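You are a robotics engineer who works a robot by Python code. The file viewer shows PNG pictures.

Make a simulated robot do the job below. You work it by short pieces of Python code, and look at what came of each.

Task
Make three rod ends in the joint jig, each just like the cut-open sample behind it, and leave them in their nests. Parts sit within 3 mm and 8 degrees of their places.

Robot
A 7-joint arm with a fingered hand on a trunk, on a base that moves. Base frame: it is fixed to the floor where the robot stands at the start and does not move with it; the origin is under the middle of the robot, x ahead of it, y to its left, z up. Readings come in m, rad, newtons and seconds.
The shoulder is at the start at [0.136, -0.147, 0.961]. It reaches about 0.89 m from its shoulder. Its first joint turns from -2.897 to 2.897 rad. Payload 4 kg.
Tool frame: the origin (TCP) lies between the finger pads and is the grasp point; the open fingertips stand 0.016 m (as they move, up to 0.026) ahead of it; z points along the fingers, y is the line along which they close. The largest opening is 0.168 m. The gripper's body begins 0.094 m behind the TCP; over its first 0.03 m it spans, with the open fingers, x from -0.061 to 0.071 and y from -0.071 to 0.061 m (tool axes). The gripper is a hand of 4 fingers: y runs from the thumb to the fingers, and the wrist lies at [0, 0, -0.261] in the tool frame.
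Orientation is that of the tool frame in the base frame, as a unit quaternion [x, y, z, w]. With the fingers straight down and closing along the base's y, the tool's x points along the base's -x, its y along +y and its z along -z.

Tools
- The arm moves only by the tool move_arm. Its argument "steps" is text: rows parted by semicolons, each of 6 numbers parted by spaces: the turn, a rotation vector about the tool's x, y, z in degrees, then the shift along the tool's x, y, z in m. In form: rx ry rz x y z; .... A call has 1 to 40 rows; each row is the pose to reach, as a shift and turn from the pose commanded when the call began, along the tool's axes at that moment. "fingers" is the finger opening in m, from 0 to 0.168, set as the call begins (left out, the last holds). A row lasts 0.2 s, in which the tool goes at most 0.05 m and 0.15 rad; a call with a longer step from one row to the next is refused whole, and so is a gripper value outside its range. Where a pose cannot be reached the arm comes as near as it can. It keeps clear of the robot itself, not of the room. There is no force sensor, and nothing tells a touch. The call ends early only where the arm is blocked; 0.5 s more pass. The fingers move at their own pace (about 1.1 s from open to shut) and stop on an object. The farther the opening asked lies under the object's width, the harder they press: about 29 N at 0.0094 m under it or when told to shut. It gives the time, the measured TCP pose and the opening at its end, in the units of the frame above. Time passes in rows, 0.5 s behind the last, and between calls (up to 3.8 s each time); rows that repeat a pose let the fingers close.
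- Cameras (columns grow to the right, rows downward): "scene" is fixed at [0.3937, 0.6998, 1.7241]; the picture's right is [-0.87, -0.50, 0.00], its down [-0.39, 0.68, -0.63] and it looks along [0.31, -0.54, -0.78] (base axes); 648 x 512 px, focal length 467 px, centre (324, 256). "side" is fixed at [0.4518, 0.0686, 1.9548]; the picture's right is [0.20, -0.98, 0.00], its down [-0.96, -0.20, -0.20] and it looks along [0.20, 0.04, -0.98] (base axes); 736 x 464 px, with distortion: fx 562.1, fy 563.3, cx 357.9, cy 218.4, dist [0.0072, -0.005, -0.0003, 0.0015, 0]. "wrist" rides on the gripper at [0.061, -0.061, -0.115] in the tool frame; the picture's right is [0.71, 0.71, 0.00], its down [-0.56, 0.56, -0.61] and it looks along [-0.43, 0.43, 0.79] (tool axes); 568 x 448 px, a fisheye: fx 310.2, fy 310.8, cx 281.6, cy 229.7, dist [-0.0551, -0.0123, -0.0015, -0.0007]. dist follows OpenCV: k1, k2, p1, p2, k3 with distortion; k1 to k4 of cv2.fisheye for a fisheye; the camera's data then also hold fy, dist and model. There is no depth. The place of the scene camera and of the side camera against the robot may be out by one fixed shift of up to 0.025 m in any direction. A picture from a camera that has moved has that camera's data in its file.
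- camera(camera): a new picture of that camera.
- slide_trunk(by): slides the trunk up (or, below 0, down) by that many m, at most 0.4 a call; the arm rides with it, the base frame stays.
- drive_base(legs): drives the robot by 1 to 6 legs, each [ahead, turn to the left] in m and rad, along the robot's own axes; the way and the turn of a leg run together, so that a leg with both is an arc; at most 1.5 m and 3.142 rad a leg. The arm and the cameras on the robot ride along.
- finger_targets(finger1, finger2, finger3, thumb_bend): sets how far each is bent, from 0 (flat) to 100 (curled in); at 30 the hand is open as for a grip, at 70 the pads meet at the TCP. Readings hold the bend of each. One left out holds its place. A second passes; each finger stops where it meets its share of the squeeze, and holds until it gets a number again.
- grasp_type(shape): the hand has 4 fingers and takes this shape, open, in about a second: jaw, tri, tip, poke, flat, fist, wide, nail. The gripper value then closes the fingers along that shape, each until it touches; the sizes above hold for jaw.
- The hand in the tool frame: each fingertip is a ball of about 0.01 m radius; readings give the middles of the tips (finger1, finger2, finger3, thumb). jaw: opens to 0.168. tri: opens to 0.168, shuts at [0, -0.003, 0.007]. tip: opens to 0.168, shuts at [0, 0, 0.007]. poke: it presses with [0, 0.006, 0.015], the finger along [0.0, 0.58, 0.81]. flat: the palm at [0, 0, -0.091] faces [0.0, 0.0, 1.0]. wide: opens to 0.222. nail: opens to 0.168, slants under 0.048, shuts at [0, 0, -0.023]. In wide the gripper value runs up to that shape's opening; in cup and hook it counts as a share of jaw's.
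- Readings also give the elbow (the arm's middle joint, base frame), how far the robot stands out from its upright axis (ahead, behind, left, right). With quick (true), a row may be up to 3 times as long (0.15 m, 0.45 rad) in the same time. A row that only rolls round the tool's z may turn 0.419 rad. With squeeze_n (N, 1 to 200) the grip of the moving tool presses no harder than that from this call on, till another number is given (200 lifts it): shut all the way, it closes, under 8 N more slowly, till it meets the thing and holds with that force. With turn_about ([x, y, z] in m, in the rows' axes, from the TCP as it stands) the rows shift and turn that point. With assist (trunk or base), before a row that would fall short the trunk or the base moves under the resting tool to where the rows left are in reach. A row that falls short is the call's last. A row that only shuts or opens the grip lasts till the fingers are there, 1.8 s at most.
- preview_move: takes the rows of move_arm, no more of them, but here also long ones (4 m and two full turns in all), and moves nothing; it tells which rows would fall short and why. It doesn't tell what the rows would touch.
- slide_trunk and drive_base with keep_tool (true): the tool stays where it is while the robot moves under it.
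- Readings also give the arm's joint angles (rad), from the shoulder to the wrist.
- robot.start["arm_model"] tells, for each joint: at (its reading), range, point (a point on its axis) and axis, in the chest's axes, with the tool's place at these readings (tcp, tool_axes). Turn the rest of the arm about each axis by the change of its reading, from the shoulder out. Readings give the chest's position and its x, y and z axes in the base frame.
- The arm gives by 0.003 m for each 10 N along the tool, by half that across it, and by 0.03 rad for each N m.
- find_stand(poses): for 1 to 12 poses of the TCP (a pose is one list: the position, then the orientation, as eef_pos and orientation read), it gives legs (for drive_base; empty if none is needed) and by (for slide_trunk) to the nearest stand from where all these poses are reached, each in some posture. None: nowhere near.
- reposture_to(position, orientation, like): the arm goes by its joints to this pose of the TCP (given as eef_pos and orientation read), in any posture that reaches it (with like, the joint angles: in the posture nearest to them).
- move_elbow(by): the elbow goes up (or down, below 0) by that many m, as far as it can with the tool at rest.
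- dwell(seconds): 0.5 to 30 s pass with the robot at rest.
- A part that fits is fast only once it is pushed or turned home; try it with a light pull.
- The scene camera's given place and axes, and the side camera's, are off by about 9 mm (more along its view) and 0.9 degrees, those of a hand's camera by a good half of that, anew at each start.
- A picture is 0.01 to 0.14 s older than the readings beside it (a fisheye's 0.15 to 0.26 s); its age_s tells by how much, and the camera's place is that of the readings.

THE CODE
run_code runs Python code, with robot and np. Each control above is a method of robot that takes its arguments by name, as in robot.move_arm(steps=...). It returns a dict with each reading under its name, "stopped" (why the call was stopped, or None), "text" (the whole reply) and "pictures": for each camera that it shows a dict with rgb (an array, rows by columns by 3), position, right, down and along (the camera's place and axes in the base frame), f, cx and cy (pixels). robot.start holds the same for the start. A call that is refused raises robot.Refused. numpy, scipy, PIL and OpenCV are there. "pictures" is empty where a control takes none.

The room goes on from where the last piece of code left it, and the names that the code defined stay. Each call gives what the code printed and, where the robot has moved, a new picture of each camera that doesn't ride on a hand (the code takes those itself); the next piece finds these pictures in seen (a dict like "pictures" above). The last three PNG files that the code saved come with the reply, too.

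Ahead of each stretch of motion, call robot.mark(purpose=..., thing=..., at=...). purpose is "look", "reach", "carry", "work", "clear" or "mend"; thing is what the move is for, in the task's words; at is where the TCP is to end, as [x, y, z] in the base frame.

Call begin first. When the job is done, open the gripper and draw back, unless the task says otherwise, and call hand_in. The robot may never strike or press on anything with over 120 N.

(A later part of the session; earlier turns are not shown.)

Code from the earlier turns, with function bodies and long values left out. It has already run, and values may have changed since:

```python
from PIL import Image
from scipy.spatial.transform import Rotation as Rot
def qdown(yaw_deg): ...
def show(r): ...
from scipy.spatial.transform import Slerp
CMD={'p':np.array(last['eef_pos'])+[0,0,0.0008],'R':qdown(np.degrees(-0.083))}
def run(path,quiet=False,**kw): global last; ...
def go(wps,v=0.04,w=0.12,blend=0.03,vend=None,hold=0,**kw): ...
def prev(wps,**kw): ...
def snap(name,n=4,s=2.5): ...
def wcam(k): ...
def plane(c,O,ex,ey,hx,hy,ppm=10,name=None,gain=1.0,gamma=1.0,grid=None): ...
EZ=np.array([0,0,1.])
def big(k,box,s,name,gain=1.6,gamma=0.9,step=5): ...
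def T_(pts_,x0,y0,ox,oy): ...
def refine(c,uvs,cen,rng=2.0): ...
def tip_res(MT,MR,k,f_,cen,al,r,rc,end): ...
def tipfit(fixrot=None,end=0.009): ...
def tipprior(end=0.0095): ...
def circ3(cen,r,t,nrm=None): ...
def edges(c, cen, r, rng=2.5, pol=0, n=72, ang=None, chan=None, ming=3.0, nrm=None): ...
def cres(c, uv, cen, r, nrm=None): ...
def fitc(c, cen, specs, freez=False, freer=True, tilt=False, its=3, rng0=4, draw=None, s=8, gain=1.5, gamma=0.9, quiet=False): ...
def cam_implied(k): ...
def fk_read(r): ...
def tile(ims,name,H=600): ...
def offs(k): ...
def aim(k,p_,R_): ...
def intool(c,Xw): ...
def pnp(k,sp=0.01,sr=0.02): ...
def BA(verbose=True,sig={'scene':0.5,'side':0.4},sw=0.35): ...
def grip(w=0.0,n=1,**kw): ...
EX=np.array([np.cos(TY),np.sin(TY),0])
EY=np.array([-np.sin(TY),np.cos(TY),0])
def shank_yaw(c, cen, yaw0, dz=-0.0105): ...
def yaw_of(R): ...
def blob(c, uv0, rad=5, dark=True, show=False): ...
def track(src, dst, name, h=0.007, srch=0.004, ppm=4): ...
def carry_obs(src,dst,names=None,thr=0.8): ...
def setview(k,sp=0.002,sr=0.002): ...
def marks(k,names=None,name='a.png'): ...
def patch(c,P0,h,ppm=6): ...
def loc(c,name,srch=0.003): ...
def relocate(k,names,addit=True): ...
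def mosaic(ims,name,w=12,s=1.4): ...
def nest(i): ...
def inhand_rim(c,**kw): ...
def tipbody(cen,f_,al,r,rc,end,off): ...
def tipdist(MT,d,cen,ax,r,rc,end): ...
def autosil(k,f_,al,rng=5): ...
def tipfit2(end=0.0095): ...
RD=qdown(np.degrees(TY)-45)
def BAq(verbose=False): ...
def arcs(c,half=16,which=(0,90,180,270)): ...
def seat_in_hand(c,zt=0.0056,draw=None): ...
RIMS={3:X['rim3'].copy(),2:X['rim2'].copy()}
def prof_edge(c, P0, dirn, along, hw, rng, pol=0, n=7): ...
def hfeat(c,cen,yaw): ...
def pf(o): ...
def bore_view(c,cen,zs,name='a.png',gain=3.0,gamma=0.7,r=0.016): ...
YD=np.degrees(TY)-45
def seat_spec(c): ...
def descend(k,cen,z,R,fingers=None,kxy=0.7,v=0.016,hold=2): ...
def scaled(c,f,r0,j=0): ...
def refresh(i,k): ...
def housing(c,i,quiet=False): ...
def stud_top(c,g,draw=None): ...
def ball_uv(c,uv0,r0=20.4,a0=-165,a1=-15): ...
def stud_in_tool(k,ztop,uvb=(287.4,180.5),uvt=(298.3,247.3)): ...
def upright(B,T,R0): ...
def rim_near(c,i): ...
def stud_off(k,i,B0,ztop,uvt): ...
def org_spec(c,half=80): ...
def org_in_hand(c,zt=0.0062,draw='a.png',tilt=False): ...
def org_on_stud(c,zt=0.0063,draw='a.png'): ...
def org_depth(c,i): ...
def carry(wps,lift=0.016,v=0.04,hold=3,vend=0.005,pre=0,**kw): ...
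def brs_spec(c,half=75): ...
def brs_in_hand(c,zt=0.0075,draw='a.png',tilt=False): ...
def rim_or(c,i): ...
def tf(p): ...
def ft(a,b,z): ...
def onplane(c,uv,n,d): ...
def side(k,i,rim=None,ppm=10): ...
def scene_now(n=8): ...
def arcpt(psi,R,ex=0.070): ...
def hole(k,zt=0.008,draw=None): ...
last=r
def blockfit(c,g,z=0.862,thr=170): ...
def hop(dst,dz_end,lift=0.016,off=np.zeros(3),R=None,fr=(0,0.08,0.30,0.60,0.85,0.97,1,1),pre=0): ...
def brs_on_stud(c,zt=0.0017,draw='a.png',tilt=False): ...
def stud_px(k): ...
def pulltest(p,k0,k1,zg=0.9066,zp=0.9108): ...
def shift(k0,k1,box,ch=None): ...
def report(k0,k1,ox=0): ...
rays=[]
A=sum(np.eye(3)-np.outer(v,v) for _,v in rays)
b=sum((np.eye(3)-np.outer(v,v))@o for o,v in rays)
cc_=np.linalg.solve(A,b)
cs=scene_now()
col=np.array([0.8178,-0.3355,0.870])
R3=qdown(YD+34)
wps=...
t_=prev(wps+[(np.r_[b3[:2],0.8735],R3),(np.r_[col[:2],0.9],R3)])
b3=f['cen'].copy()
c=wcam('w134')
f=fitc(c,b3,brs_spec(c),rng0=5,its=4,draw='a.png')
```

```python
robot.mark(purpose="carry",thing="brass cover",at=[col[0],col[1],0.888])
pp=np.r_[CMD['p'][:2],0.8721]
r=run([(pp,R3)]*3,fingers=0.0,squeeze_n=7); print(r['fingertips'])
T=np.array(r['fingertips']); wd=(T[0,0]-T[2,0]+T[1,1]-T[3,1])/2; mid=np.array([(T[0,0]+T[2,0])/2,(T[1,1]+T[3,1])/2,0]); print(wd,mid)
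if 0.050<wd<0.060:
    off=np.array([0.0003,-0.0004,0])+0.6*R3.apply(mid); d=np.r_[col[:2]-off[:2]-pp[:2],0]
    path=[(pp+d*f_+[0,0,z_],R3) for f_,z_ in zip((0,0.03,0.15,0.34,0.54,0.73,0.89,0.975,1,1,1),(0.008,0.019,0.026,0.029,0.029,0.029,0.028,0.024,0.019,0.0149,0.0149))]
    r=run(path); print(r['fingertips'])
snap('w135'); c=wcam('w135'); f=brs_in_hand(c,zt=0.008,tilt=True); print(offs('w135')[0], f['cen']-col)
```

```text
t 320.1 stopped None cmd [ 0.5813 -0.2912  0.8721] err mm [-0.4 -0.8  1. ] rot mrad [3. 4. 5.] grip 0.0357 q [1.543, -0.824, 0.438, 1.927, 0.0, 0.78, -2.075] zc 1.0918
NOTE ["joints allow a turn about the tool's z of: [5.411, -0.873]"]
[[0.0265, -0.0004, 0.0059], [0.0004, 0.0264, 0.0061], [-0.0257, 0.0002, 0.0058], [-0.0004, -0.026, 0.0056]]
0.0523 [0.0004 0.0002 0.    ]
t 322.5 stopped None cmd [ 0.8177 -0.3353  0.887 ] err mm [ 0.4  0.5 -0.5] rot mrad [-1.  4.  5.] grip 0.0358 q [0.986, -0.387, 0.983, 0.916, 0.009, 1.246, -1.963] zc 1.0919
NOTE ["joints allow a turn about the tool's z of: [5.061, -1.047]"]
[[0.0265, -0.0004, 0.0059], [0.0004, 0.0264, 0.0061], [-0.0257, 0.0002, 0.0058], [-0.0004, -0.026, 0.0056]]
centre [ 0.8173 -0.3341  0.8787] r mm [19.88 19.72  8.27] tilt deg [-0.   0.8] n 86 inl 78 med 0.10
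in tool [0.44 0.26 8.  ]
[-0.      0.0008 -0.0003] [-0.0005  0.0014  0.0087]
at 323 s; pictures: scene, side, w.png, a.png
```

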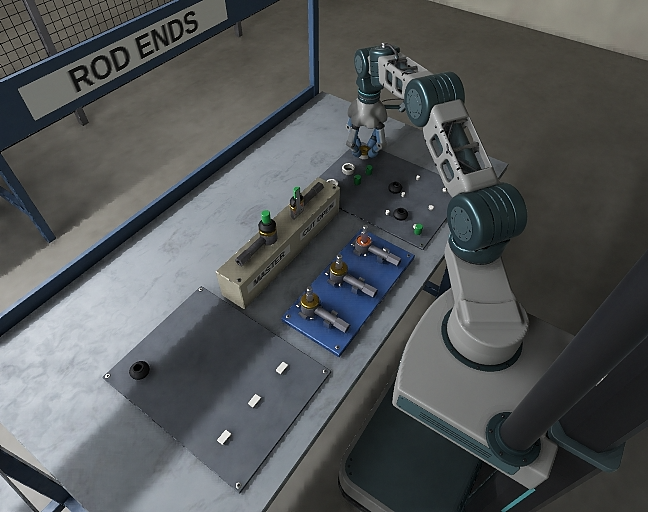

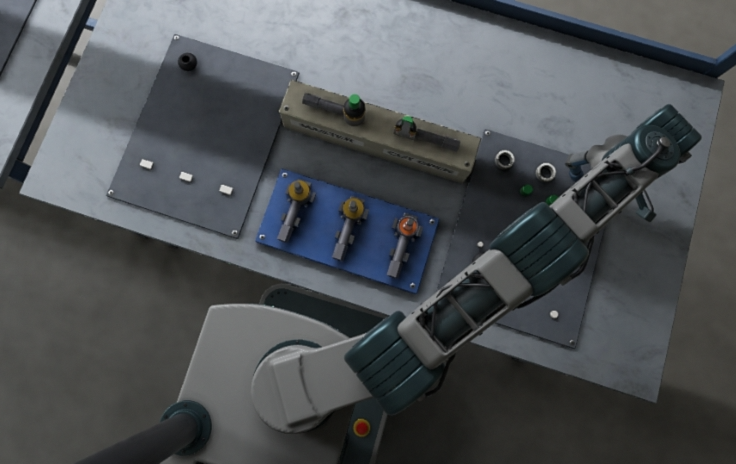

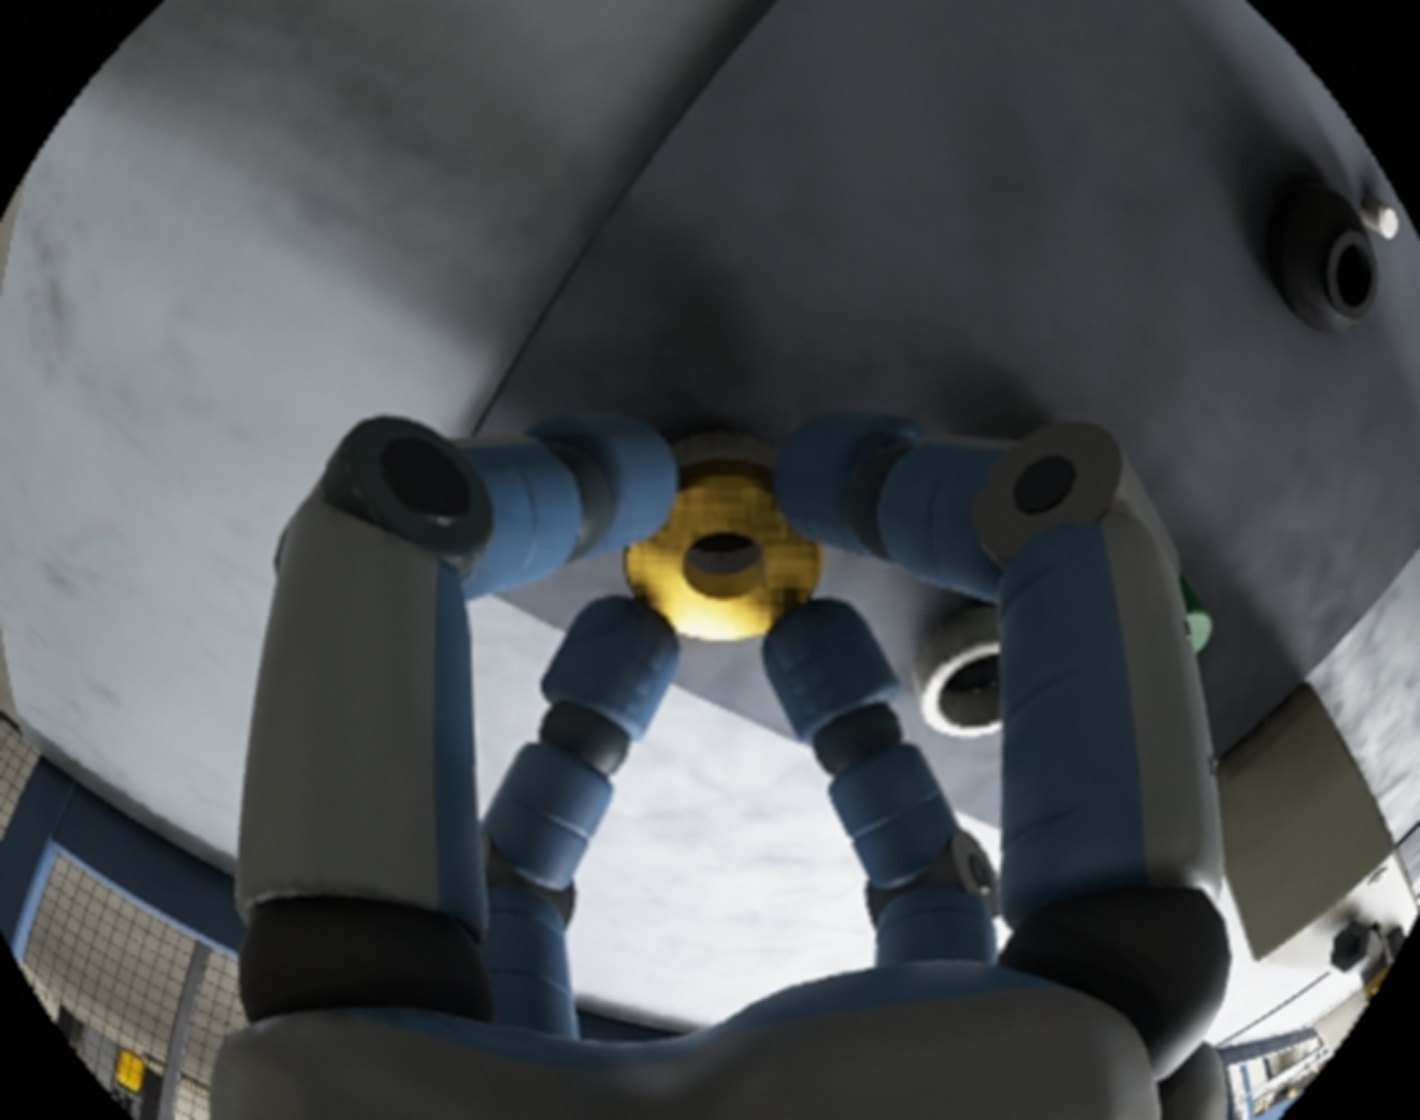

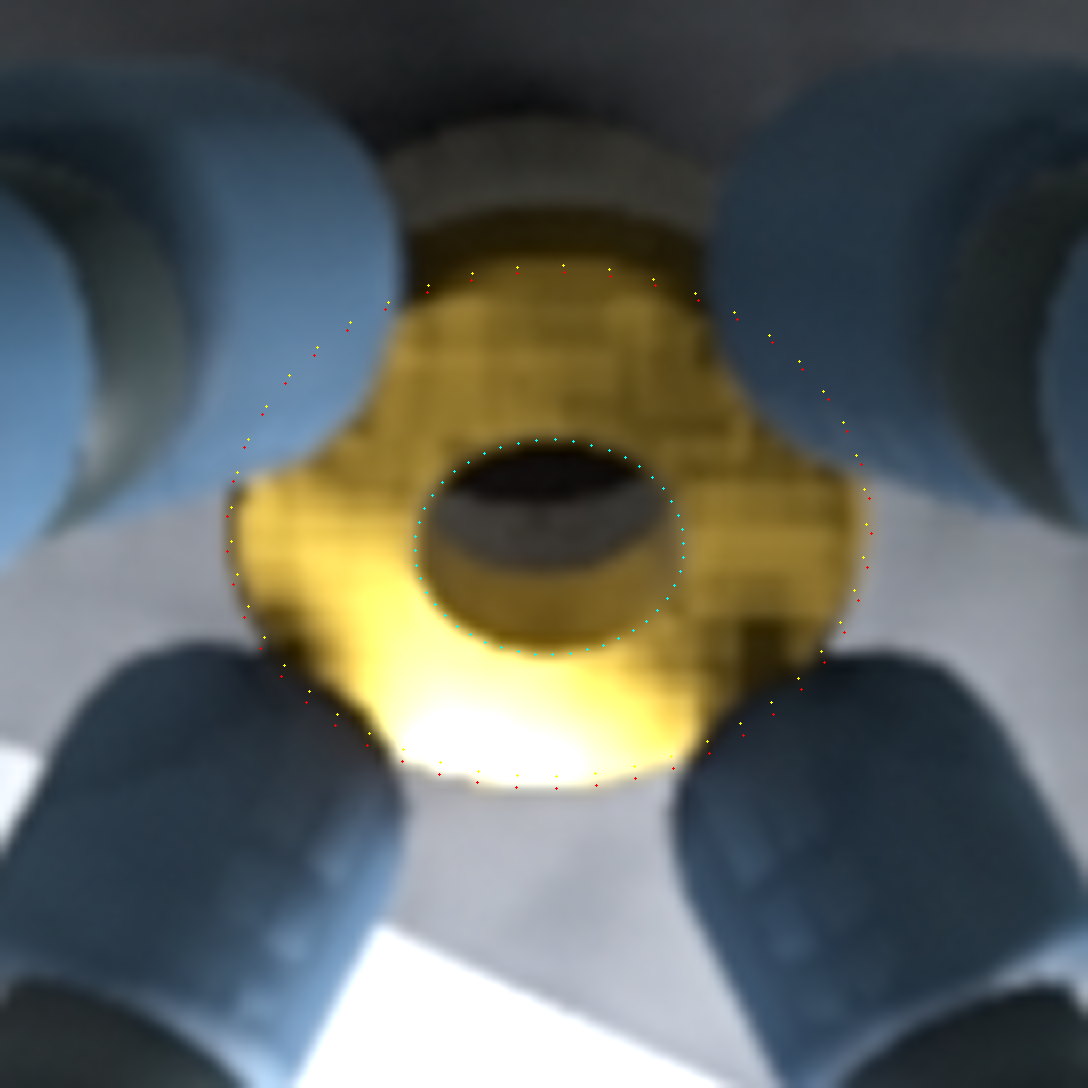

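```python
p0=CMD['p'].copy(); p1=np.r_[p0[:2]+[0,-0.0003],0.8815]
r=run([(p0-[0,0,0.0005],R3),(p0-[0,0,0.001],R3),(p0+(p1-p0)*0.6,R3),(p1,R3),(p1,R3)],fingers=0.046); print(r['fingertips'])
snap('w136'); c=wcam('w136')
f=fitc(c,col+[0,0,0.0087],brs_spec(c),rng0=5,its=4,draw='a.png',tilt=True); print('in tool',(intool(c,f['cen'])*1000).round(2),offs('w136')[0]); scaled(c,f,0.0191); scaled(c,f,0.00825,1)
```

```text
t 324.3 stopped None cmd [ 0.8177 -0.3356  0.8815] err mm [ 0.6 -0.6  0.5] rot mrad [1. 4. 5.] grip 0.0463 q [0.984, -0.382, 0.997, 0.911, 0.007, 1.237, -1.963] zc 1.0918
NOTE ["joints allow a turn about the tool's z of: [5.061, -1.047]"]
[[0.0315, 0.0006, 0.0076], [0.0001, 0.0317, 0.0072], [-0.0321, 0.0001, 0.0061], [0.0006, -0.0323, 0.0056]]
centre [ 0.817  -0.3349  0.8787] r mm [19.08  7.86] tilt deg [-0.5 -3. ] n 97 inl 79 med 0.20
in tool [1.03 0.99 2.84] [ 0.     -0.0006  0.    ]
by size: in tool [1.  1.1 3. ]
by size: in tool [-2.   4.4  8.7]
at 324 s; pictures: scene, side, w.png, a.png
```

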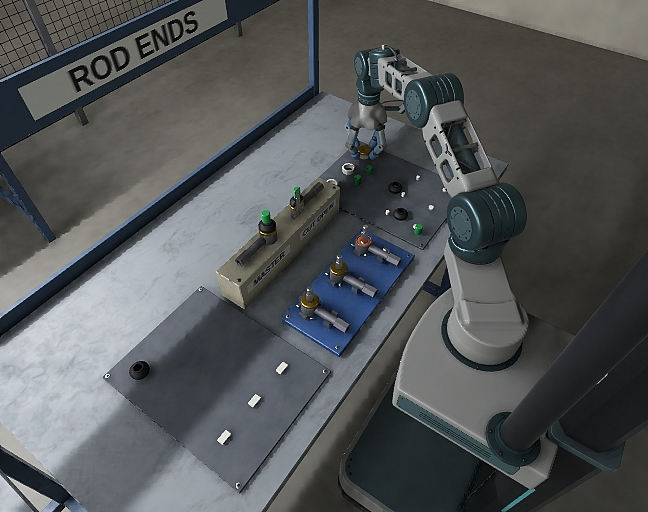

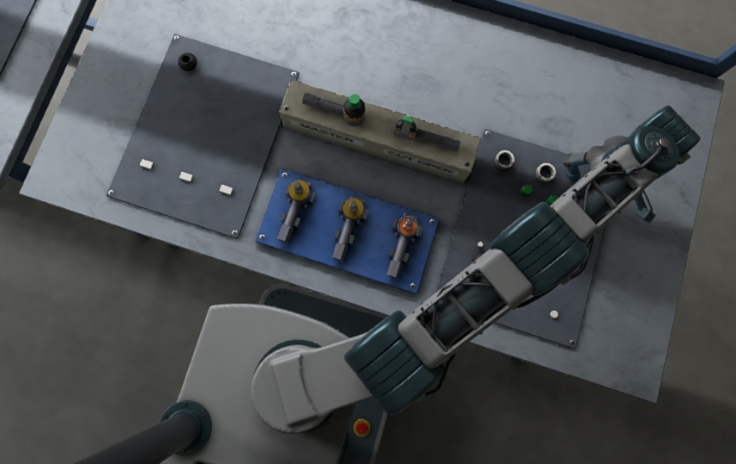

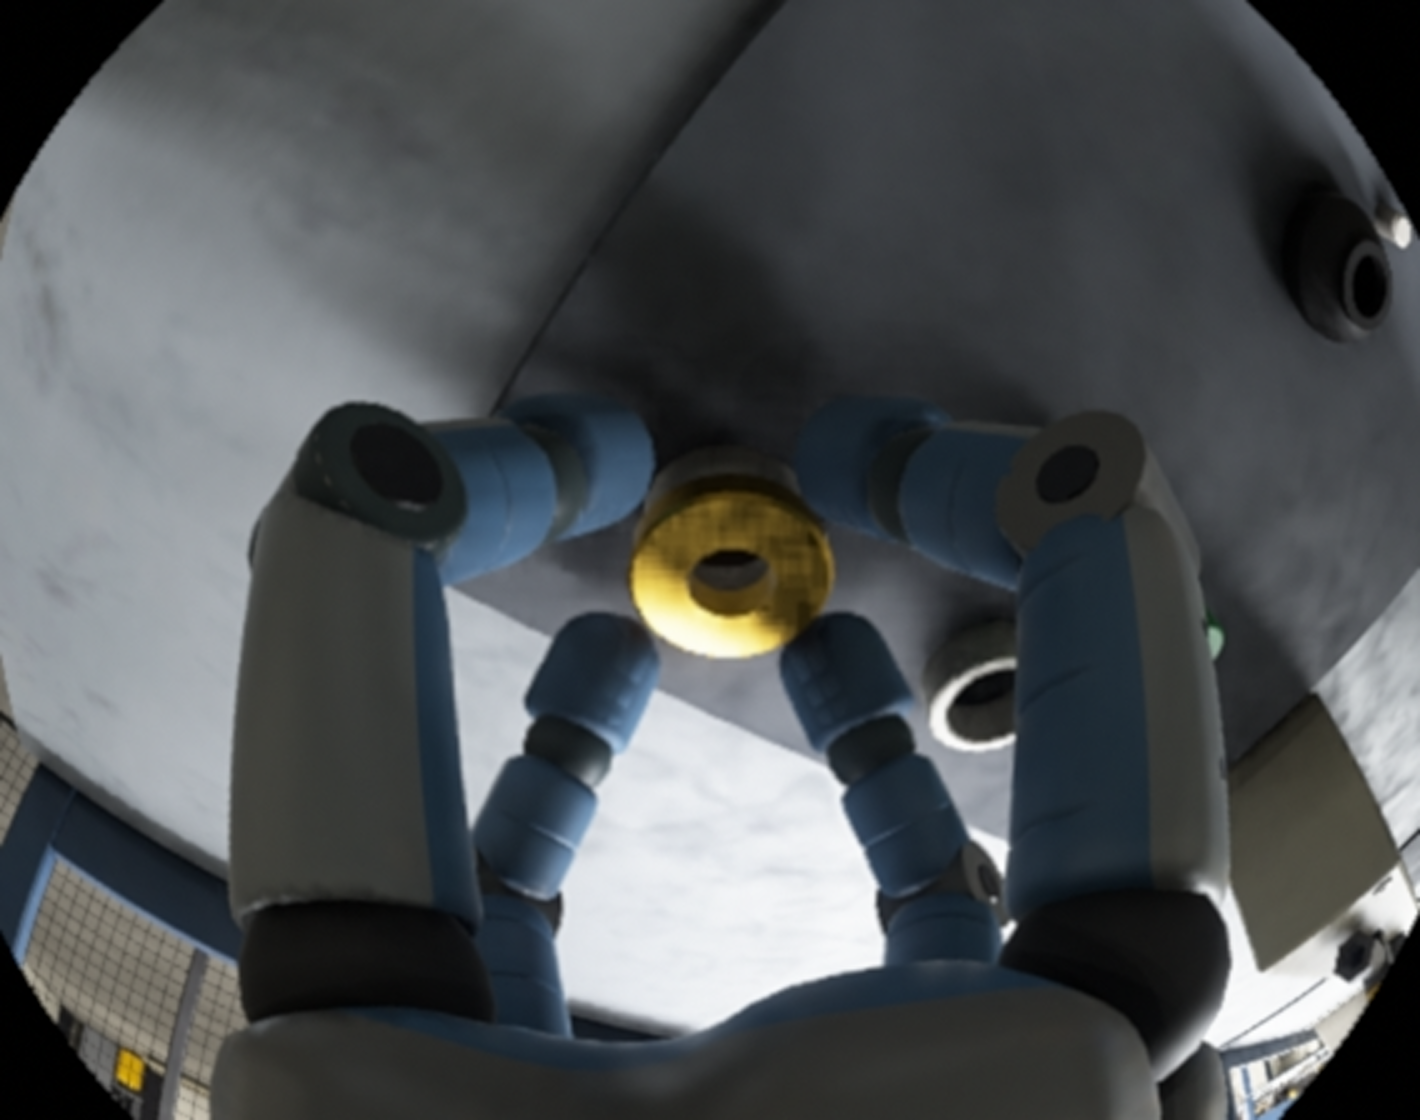

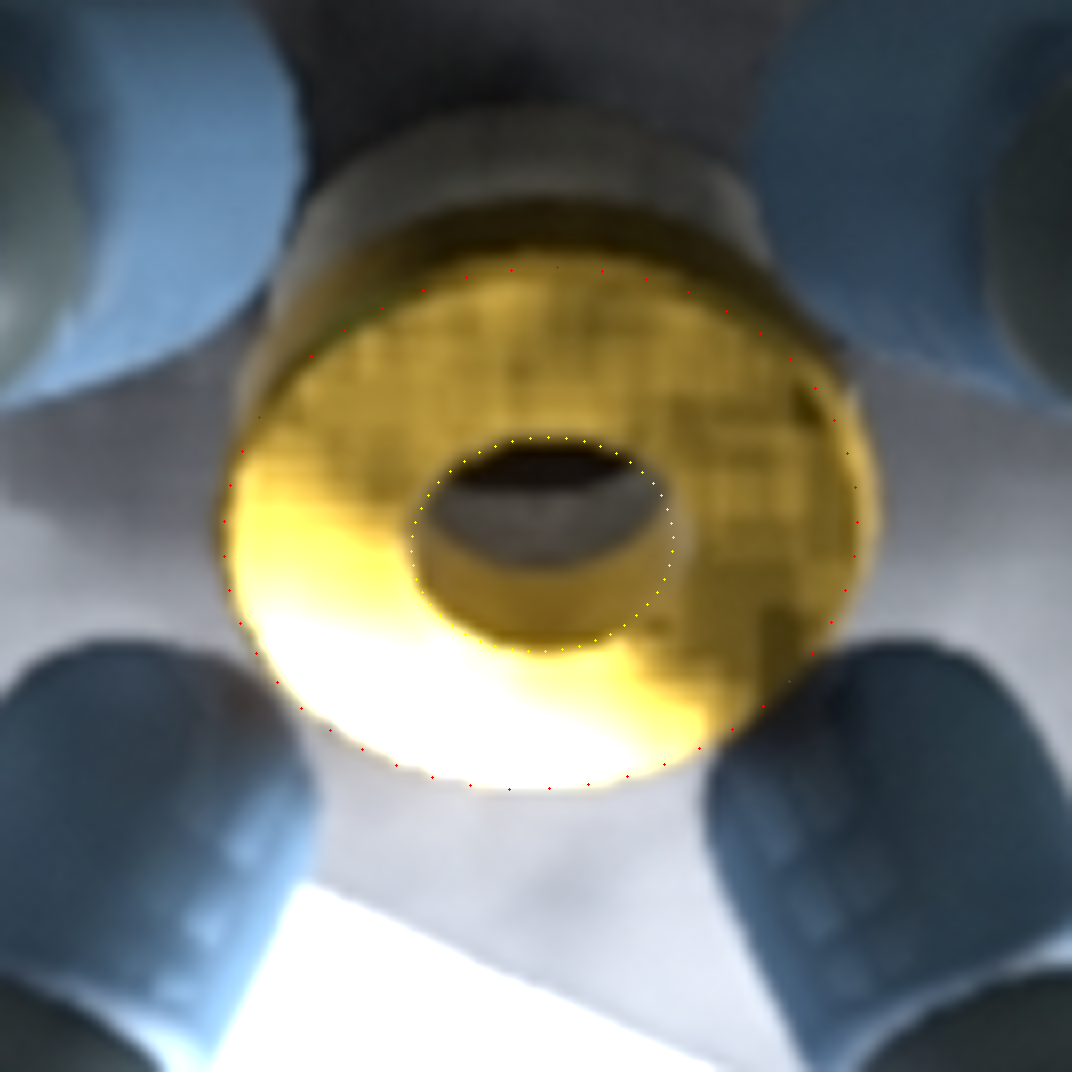

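```python
robot.mark(purpose="carry",thing="brass cover",at=[RIMS[3][0],RIMS[3][1],0.904])
CMD['p']=CMD['p']-[0,0,0.0003]
r=grip(0,n=3,squeeze_n=10)
snap('w137'); c=wcam('w137'); ZT=0.0027; f=brs_in_hand(c,zt=ZT,tilt=True,draw='b.png')
T=np.array(r['fingertips']); wd=(T[0,0]-T[2,0]+T[1,1]-T[3,1])/2; it=intool(c,f['cen'])
ok=0.050<wd<0.057 and np.abs(it[:2]).max()<0.002; print(ok,wd)
if ok:
    p=CMD['p']; sl=Slerp([0,1],Rot.concatenate([R3,RD]))
    carry([([p[0]-0.02,p[1]+0.04,0.972],sl(0.2)),([0.72,-0.14,0.982],sl(0.7)),([RIMS[3][0]+0.004,RIMS[3][1]-0.014,0.980],RD),([RIMS[3][0],RIMS[3][1],0.968],RD)],lift=0.014,v=0.042,hold=3,pre=0)
    snap('w138'); c=wcam('w138'); f=brs_in_hand(c,zt=ZT,tilt=True)
    rim=rim_or(c,3); h=housing(c,3); print('d mm',(tf(rim)-tf(f['cen']))*1000,(tf(h)-tf(f['cen']))*1000)
    ims=[side('w138',3,rim)]+[plane(wcam(k),RIMS[3]+[0,0,0.02],EX,EZ,0.024,0.045,ppm=10,gain=1.4,grid=0.005) for k in('w127','w128')]
    Image.fromarray(np.hstack(ims)).save('b.png')
```

```text
t 325.6 stopped None cmd [ 0.8177 -0.3356  0.8812] err mm [ 0.8 -0.5  0.8] rot mrad [-1.  4.  5.] grip 0.0359 q [0.984, -0.382, 0.997, 0.911, 0.007, 1.237, -1.963] zc 1.0918
NOTE ["joints allow a turn about the tool's z of: [5.061, -1.047]"]
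tips [[0.0266, -0.0006, 0.0058], [-0.0006, 0.0272, 0.0067], [-0.0273, 0.0, 0.0061], [-0.0003, -0.0255, 0.0066]] [62.0, 62.0, 62.0, 61.0]
centre [ 0.8184 -0.3354  0.8788] r mm [20.41 19.82  8.41] tilt deg [0.1 1.9] n 82 inl 76 med 0.11
in tool [-0.33  0.89  2.7 ]
True 0.0533
t 330.3 stopped None cmd [0.6582 0.0002 0.968 ] err mm [-1.5  1.   1.5] rot mrad [-1.  3.  4.] grip 0.0366 q [1.052, -1.182, -0.157, 2.304, 0.002, 1.0, -0.635] zc 1.0901
NOTE ["joints allow a turn about the tool's z of: [3.84, -2.269]"]
centre [0.6581 0.0009 0.9661] r mm [19.65 20.29  8.21] tilt deg [-1.   0.2] n 86 inl 83 med 0.09
in tool [-0.69  1.17  2.69]
centre [ 0.6573 -0.      0.8933] r mm [19.3 16.8] tilt deg [ 0. -0.] n 51 inl 35 med 0.25
housing {'hexin': -1.8, 'hexout': -0.24, 'hx': -0.84, 'hxw': 0.6, 'tp': -0.82, 'tpw': 0.32, 'sh': -0.98, 'shw': 1.28, 'bore': -1.72} dx,dy -0.64 -0.16
d mm [[ -0.6666  -0.9939 -72.8409]] [[ -0.4792  -0.8482 -72.8409]]
at 330 s; pictures: scene, side, w.png, a.png, b.png
```

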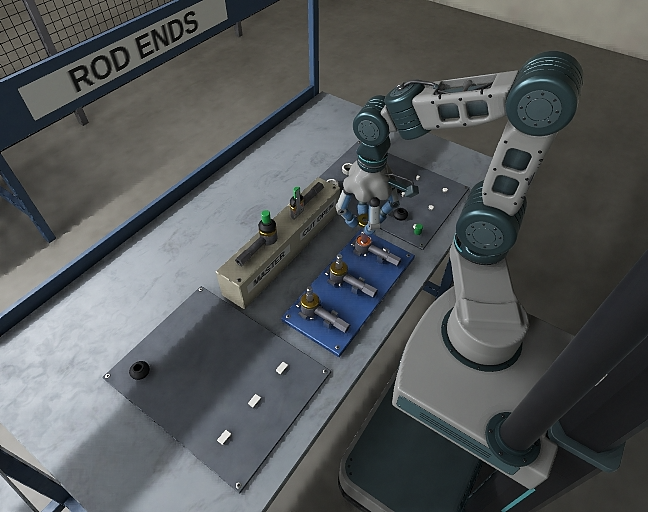

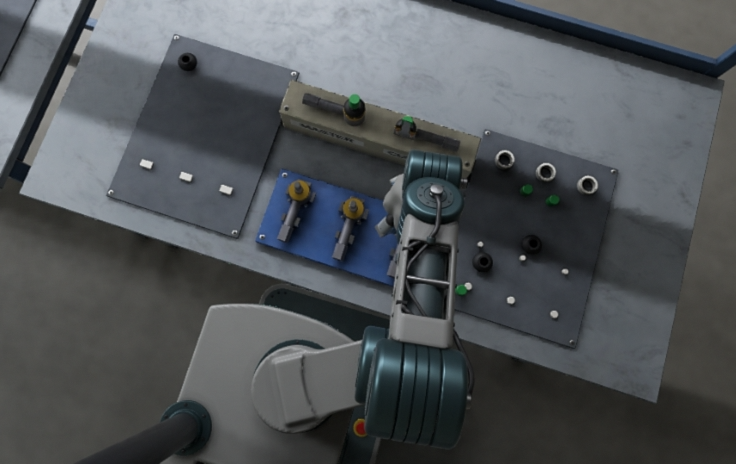

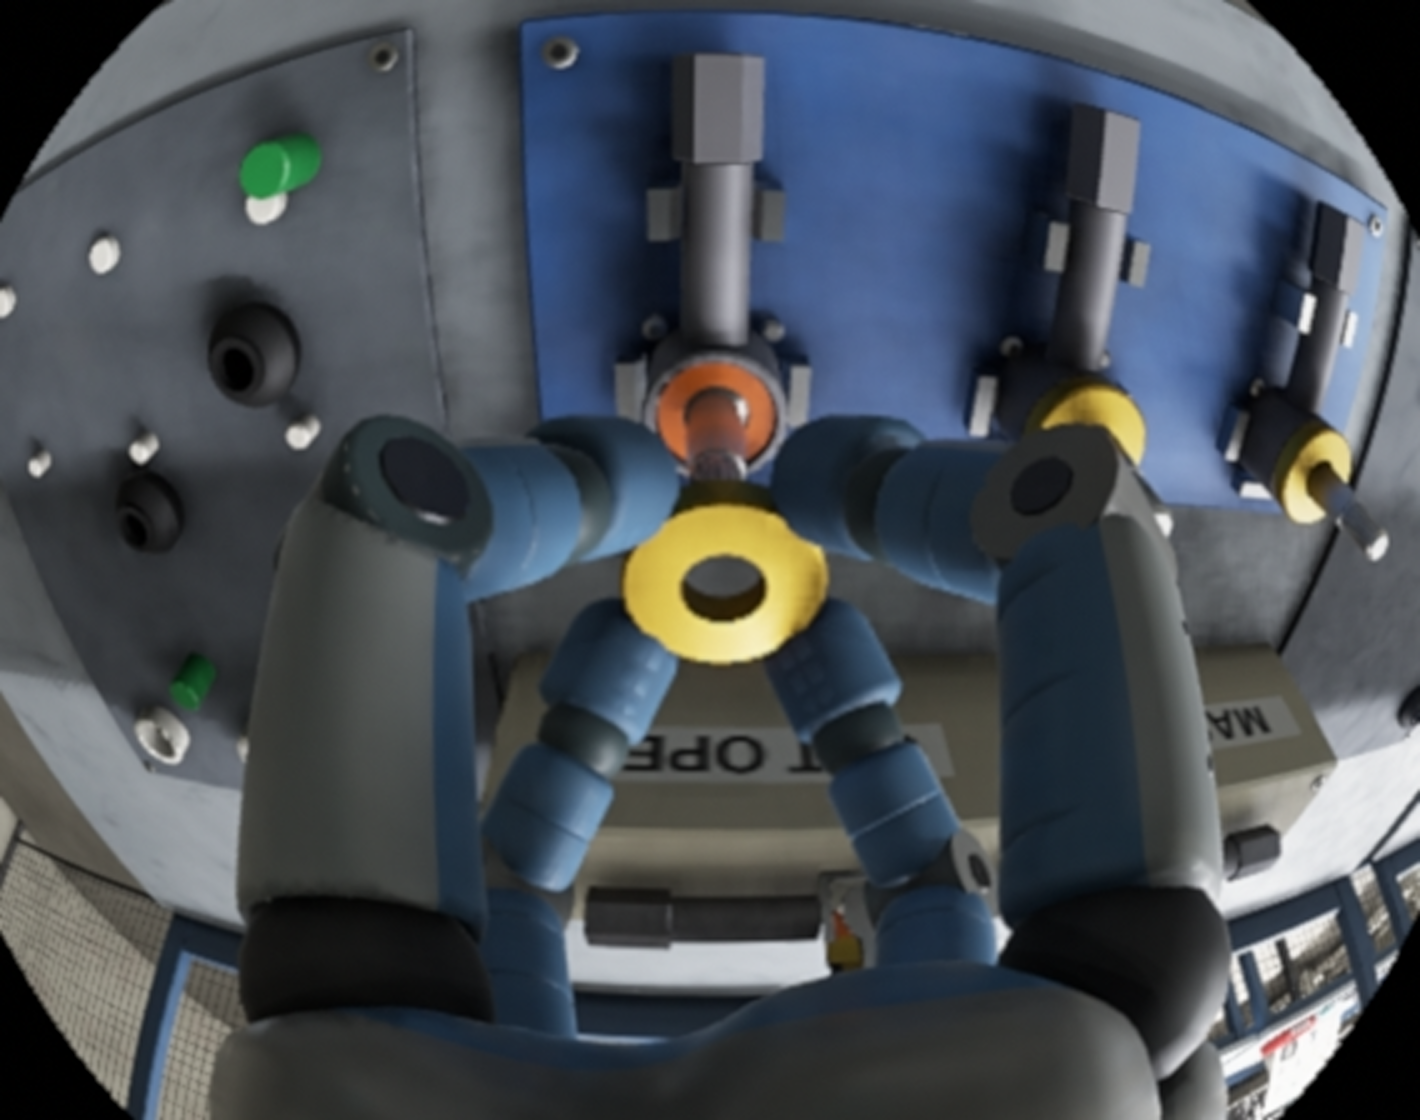

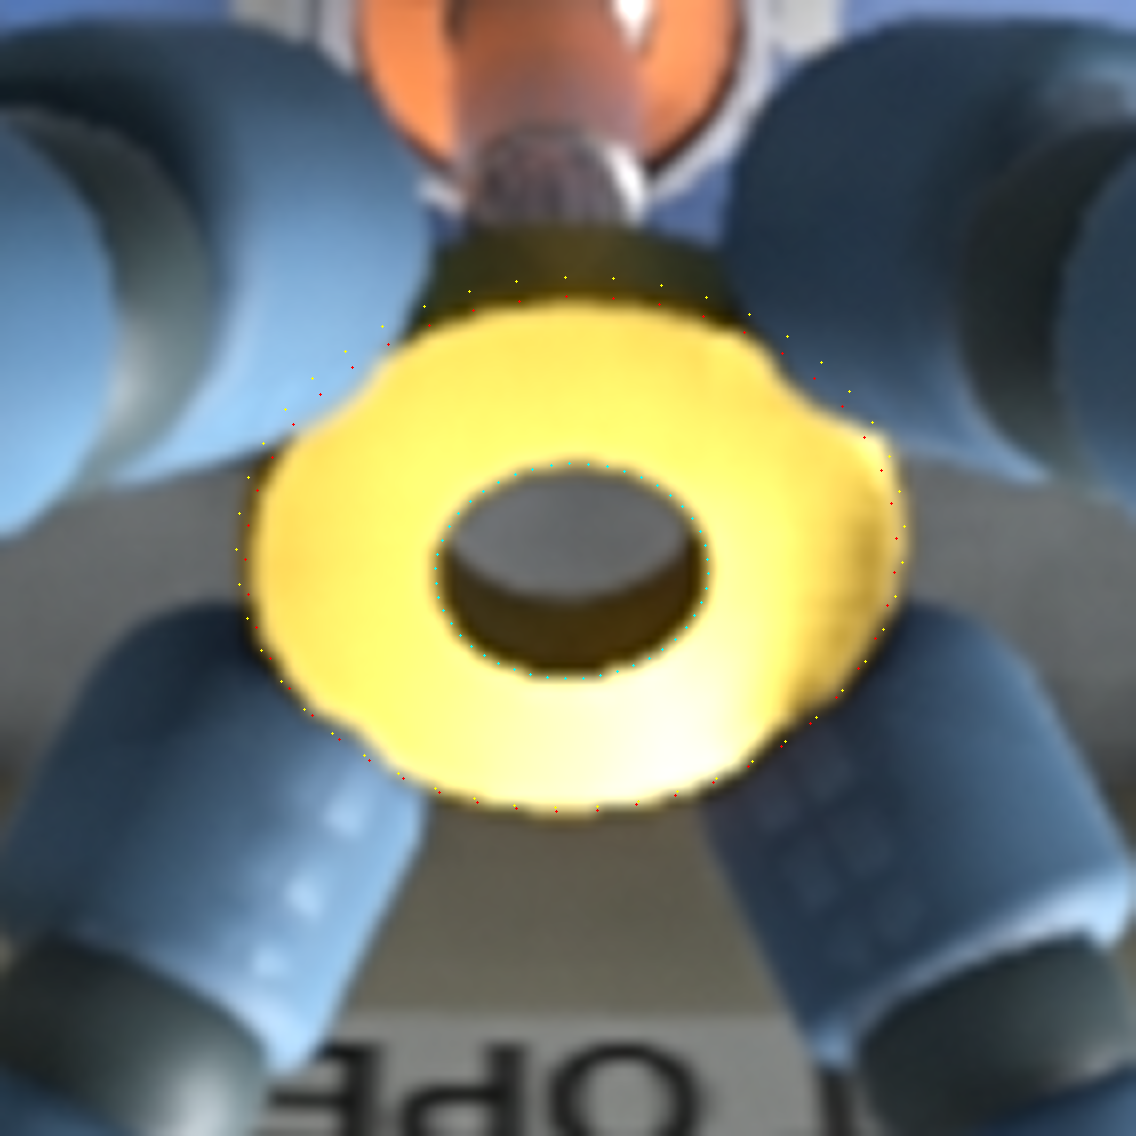

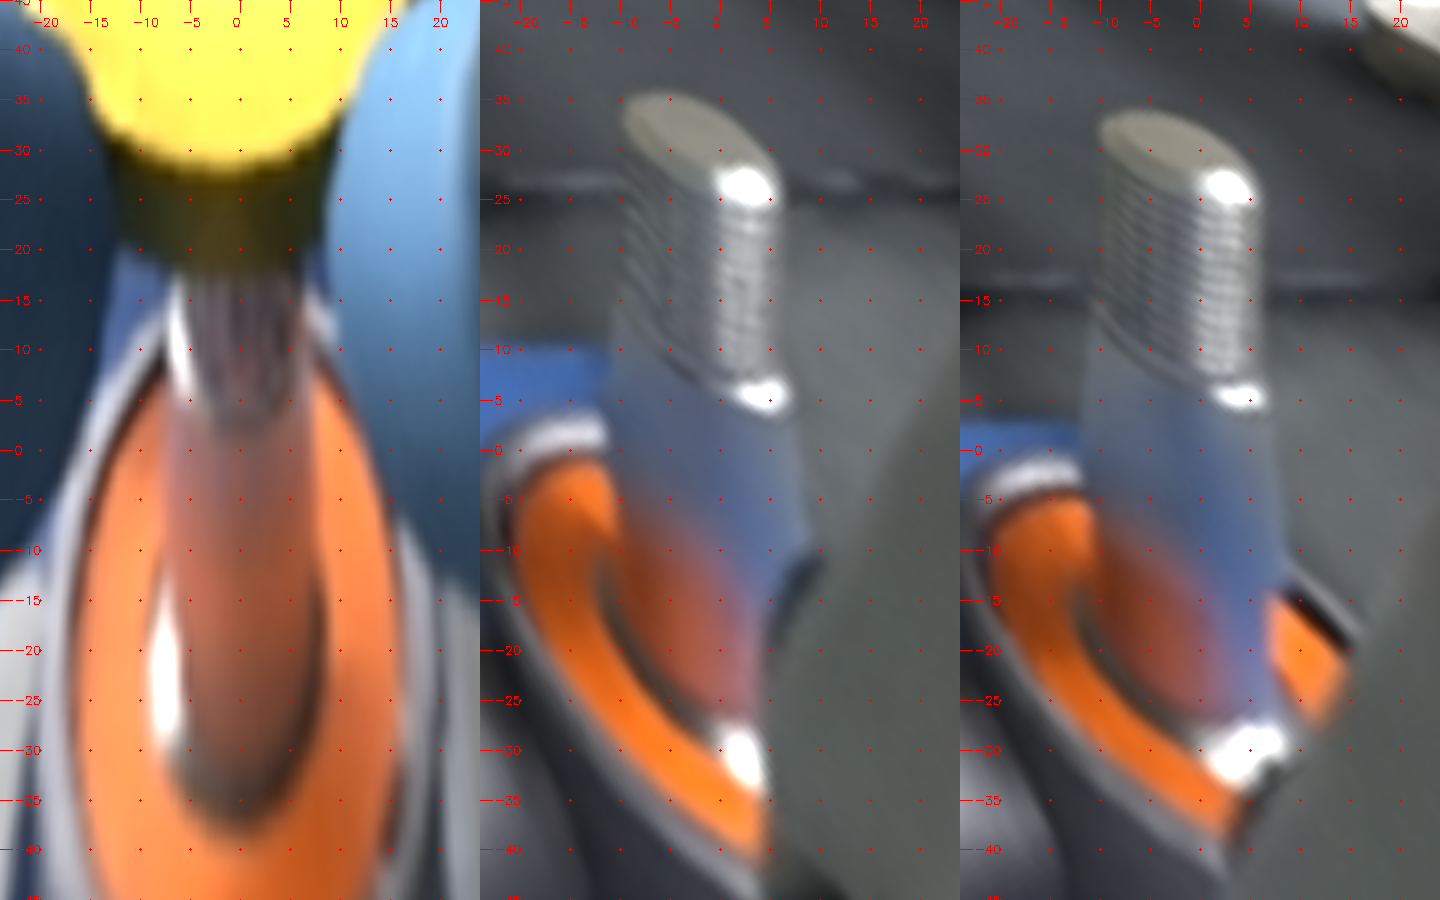

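```python
d=((rim+h)/2-f['cen']); d[2]=0; p=CMD['p']+0.85*d
go([([p[0],p[1],0.960],RD),([p[0],p[1],0.920],RD)],v=0.014,vend=0.004,blend=0.004,hold=2)
snap('w139'); c=wcam('w139')
f=brs_on_stud(c,zt=ZT); h=housing(c,3); print((tf(h)-tf(f['cen']))*1000); print(last['fingertips'])
```

```text
t 332.5 stopped None cmd [ 0.6576 -0.0005  0.92  ] err mm [-1.4  0.   1.8] rot mrad [-1.  3.  4.] grip 0.0368 q [1.047, -1.169, -0.058, 2.393, 0.002, 0.81, -0.642] zc 1.0901
NOTE ["joints allow a turn about the tool's z of: [3.665, -2.269]"]
centre [ 0.6574 -0.0001  0.9183] r mm [19.8   8.25] tilt deg [ 0. -0.] n 51 inl 44 med 0.21
in tool [-0.43  1.03  2.7 ]
housing {'hexin': -1.88, 'hexout': 0.04, 'hx': -0.3, 'hxw': 0.56, 'tp': -0.26, 'tpw': 0.24, 'sh': -0.3, 'shw': 0.8, 'bore': -0.6} dx,dy -0.54 0.49
[[  0.227    0.9256 -24.9526]]
[[0.0266, -0.0006, 0.0058], [0.0006, 0.0258, 0.0063], [-0.0263, -0.0003, 0.0056], [-0.0003, -0.0255, 0.0066]]
at 332 s; pictures: scene, side, w.png, a.png
```

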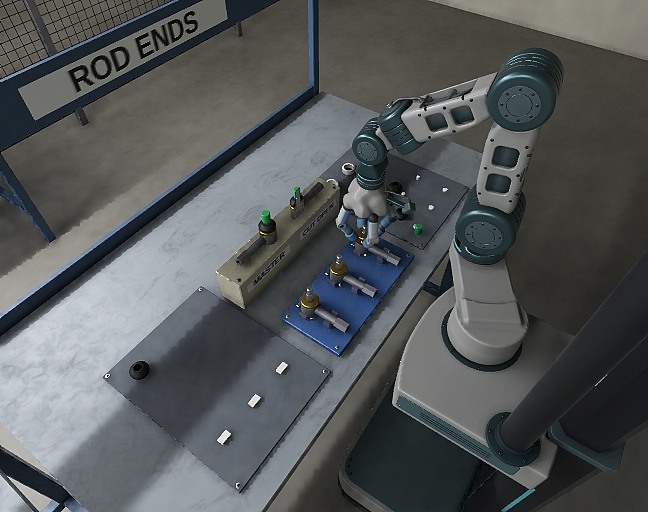

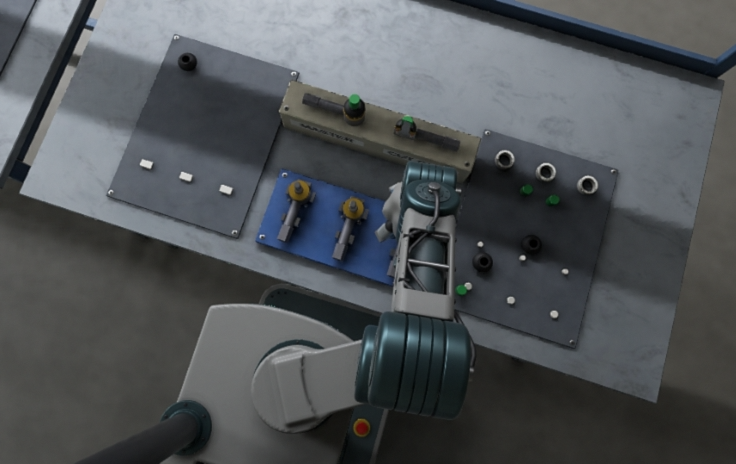

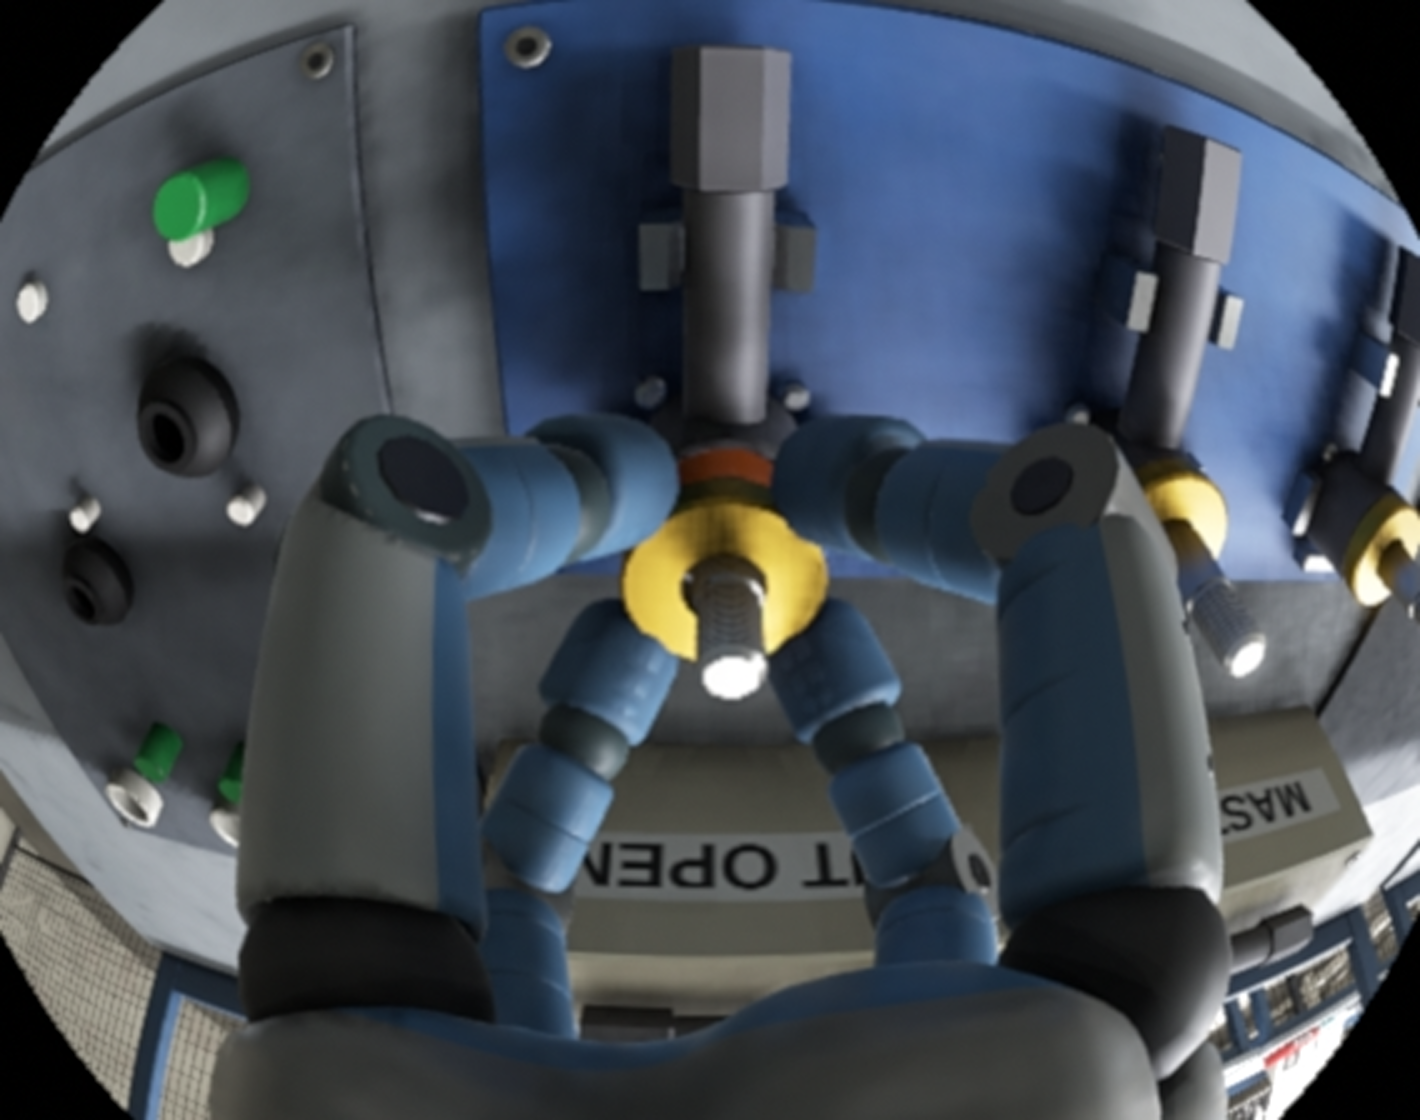

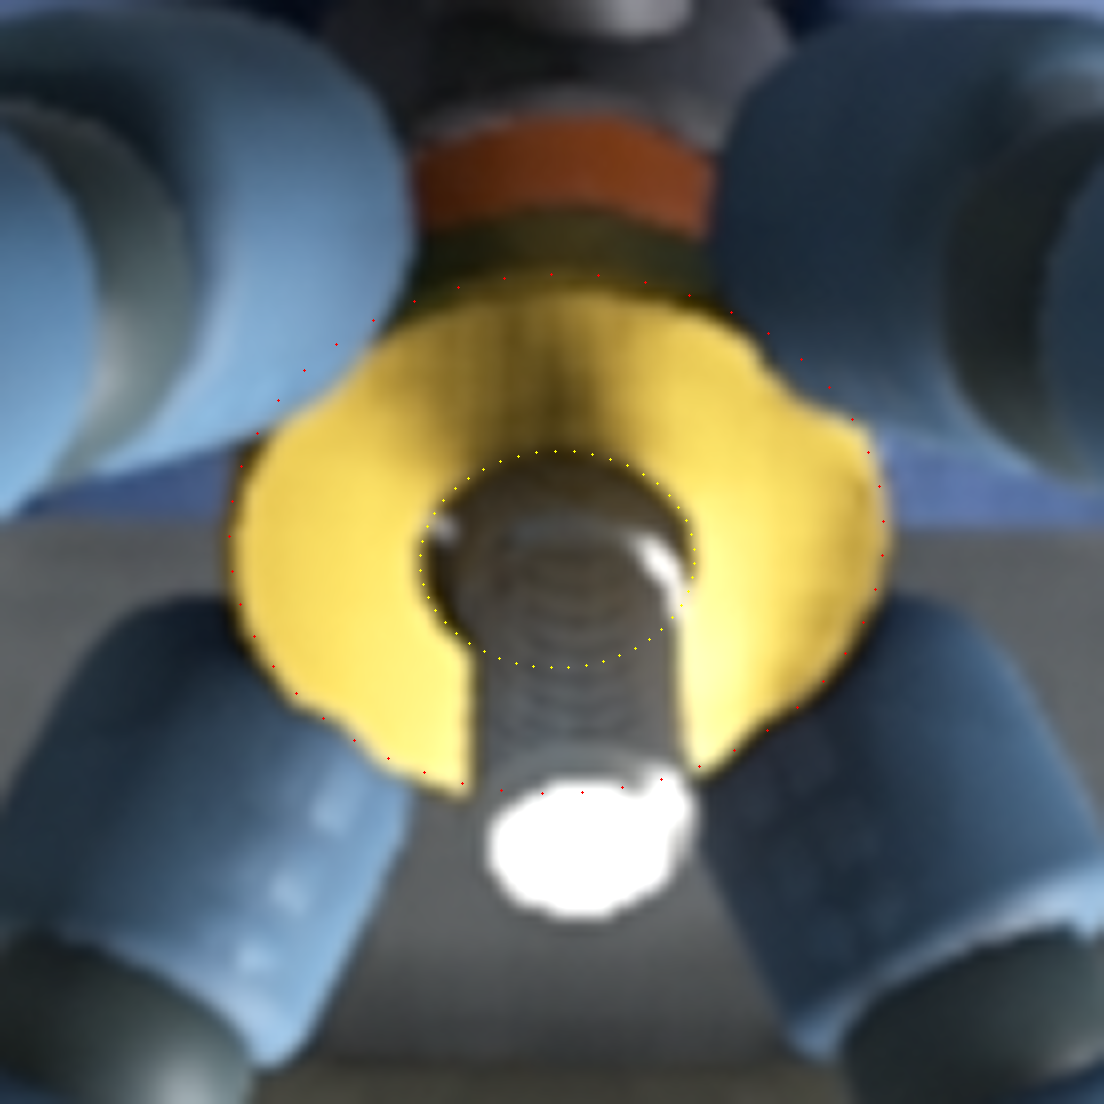

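```python
robot.mark(purpose="work",thing="brass cover",at=[RIMS[3][0],RIMS[3][1],0.904])
d=h-f['cen']; d[2]=0; p=CMD['p']+0.8*d
path=[(np.r_[p[:2],z],RD) for z in(0.915,0.9098,0.906,0.9035,0.901,0.898,0.895,0.895,0.895)]
r=run(path,fingers=0.0,squeeze_n=20); print(r['fingertips'])
snap('w140'); c=wcam('w140'); zt=c['tool'][0][2]-0.9013; f=brs_on_stud(c,zt=zt); h=housing(c,3); print((tf(h)-tf(f['cen']))*1000, offs('w140')[0],stud_px('w140'))
Image.fromarray(np.hstack([big(k,(245,5,340,325),3,None,gain=1.8,gamma=0.75,step=10) for k in('w128','w140')])).resize((855,1440)).save('b.png')
```

```text
t 334.6 stopped None cmd [0.6579 0.0002 0.895 ] err mm [-1.1 -0.2  5.8] rot mrad [ 0. -4.  2.] grip 0.037 q [1.107, -1.244, 0.031, 2.381, 0.0, 0.728, -0.625] zc 1.0913
NOTE ["joints allow a turn about the tool's z of: [3.665, -2.269]"]
[[0.0247, -0.0002, 0.0058], [-0.0004, 0.0244, 0.0065], [-0.0246, 0.0005, 0.0045], [-0.0003, -0.0255, 0.0054]]
centre [ 0.6571 -0.0002  0.9013] r mm [19.8   8.25] tilt deg [ 0. -0.] n 51 inl 47 med 0.16
in tool [-0.2   0.25  0.13]
housing {'hexin': -1.8, 'hexout': 0.04, 'hx': -0.98, 'hxw': 0.48, 'tp': -0.96, 'tpw': 0.12, 'sh': -1.14, 'shw': 0.32, 'bore': -1.28} dx,dy -0.5 -0.32
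[[ 0.5314  0.2409 -8.    ]] [-0.0011 -0.0004  0.0064] (array([293.15, 305.97]), 299)
at 335 s; pictures: scene, side, w.png, a.png, b.png
```

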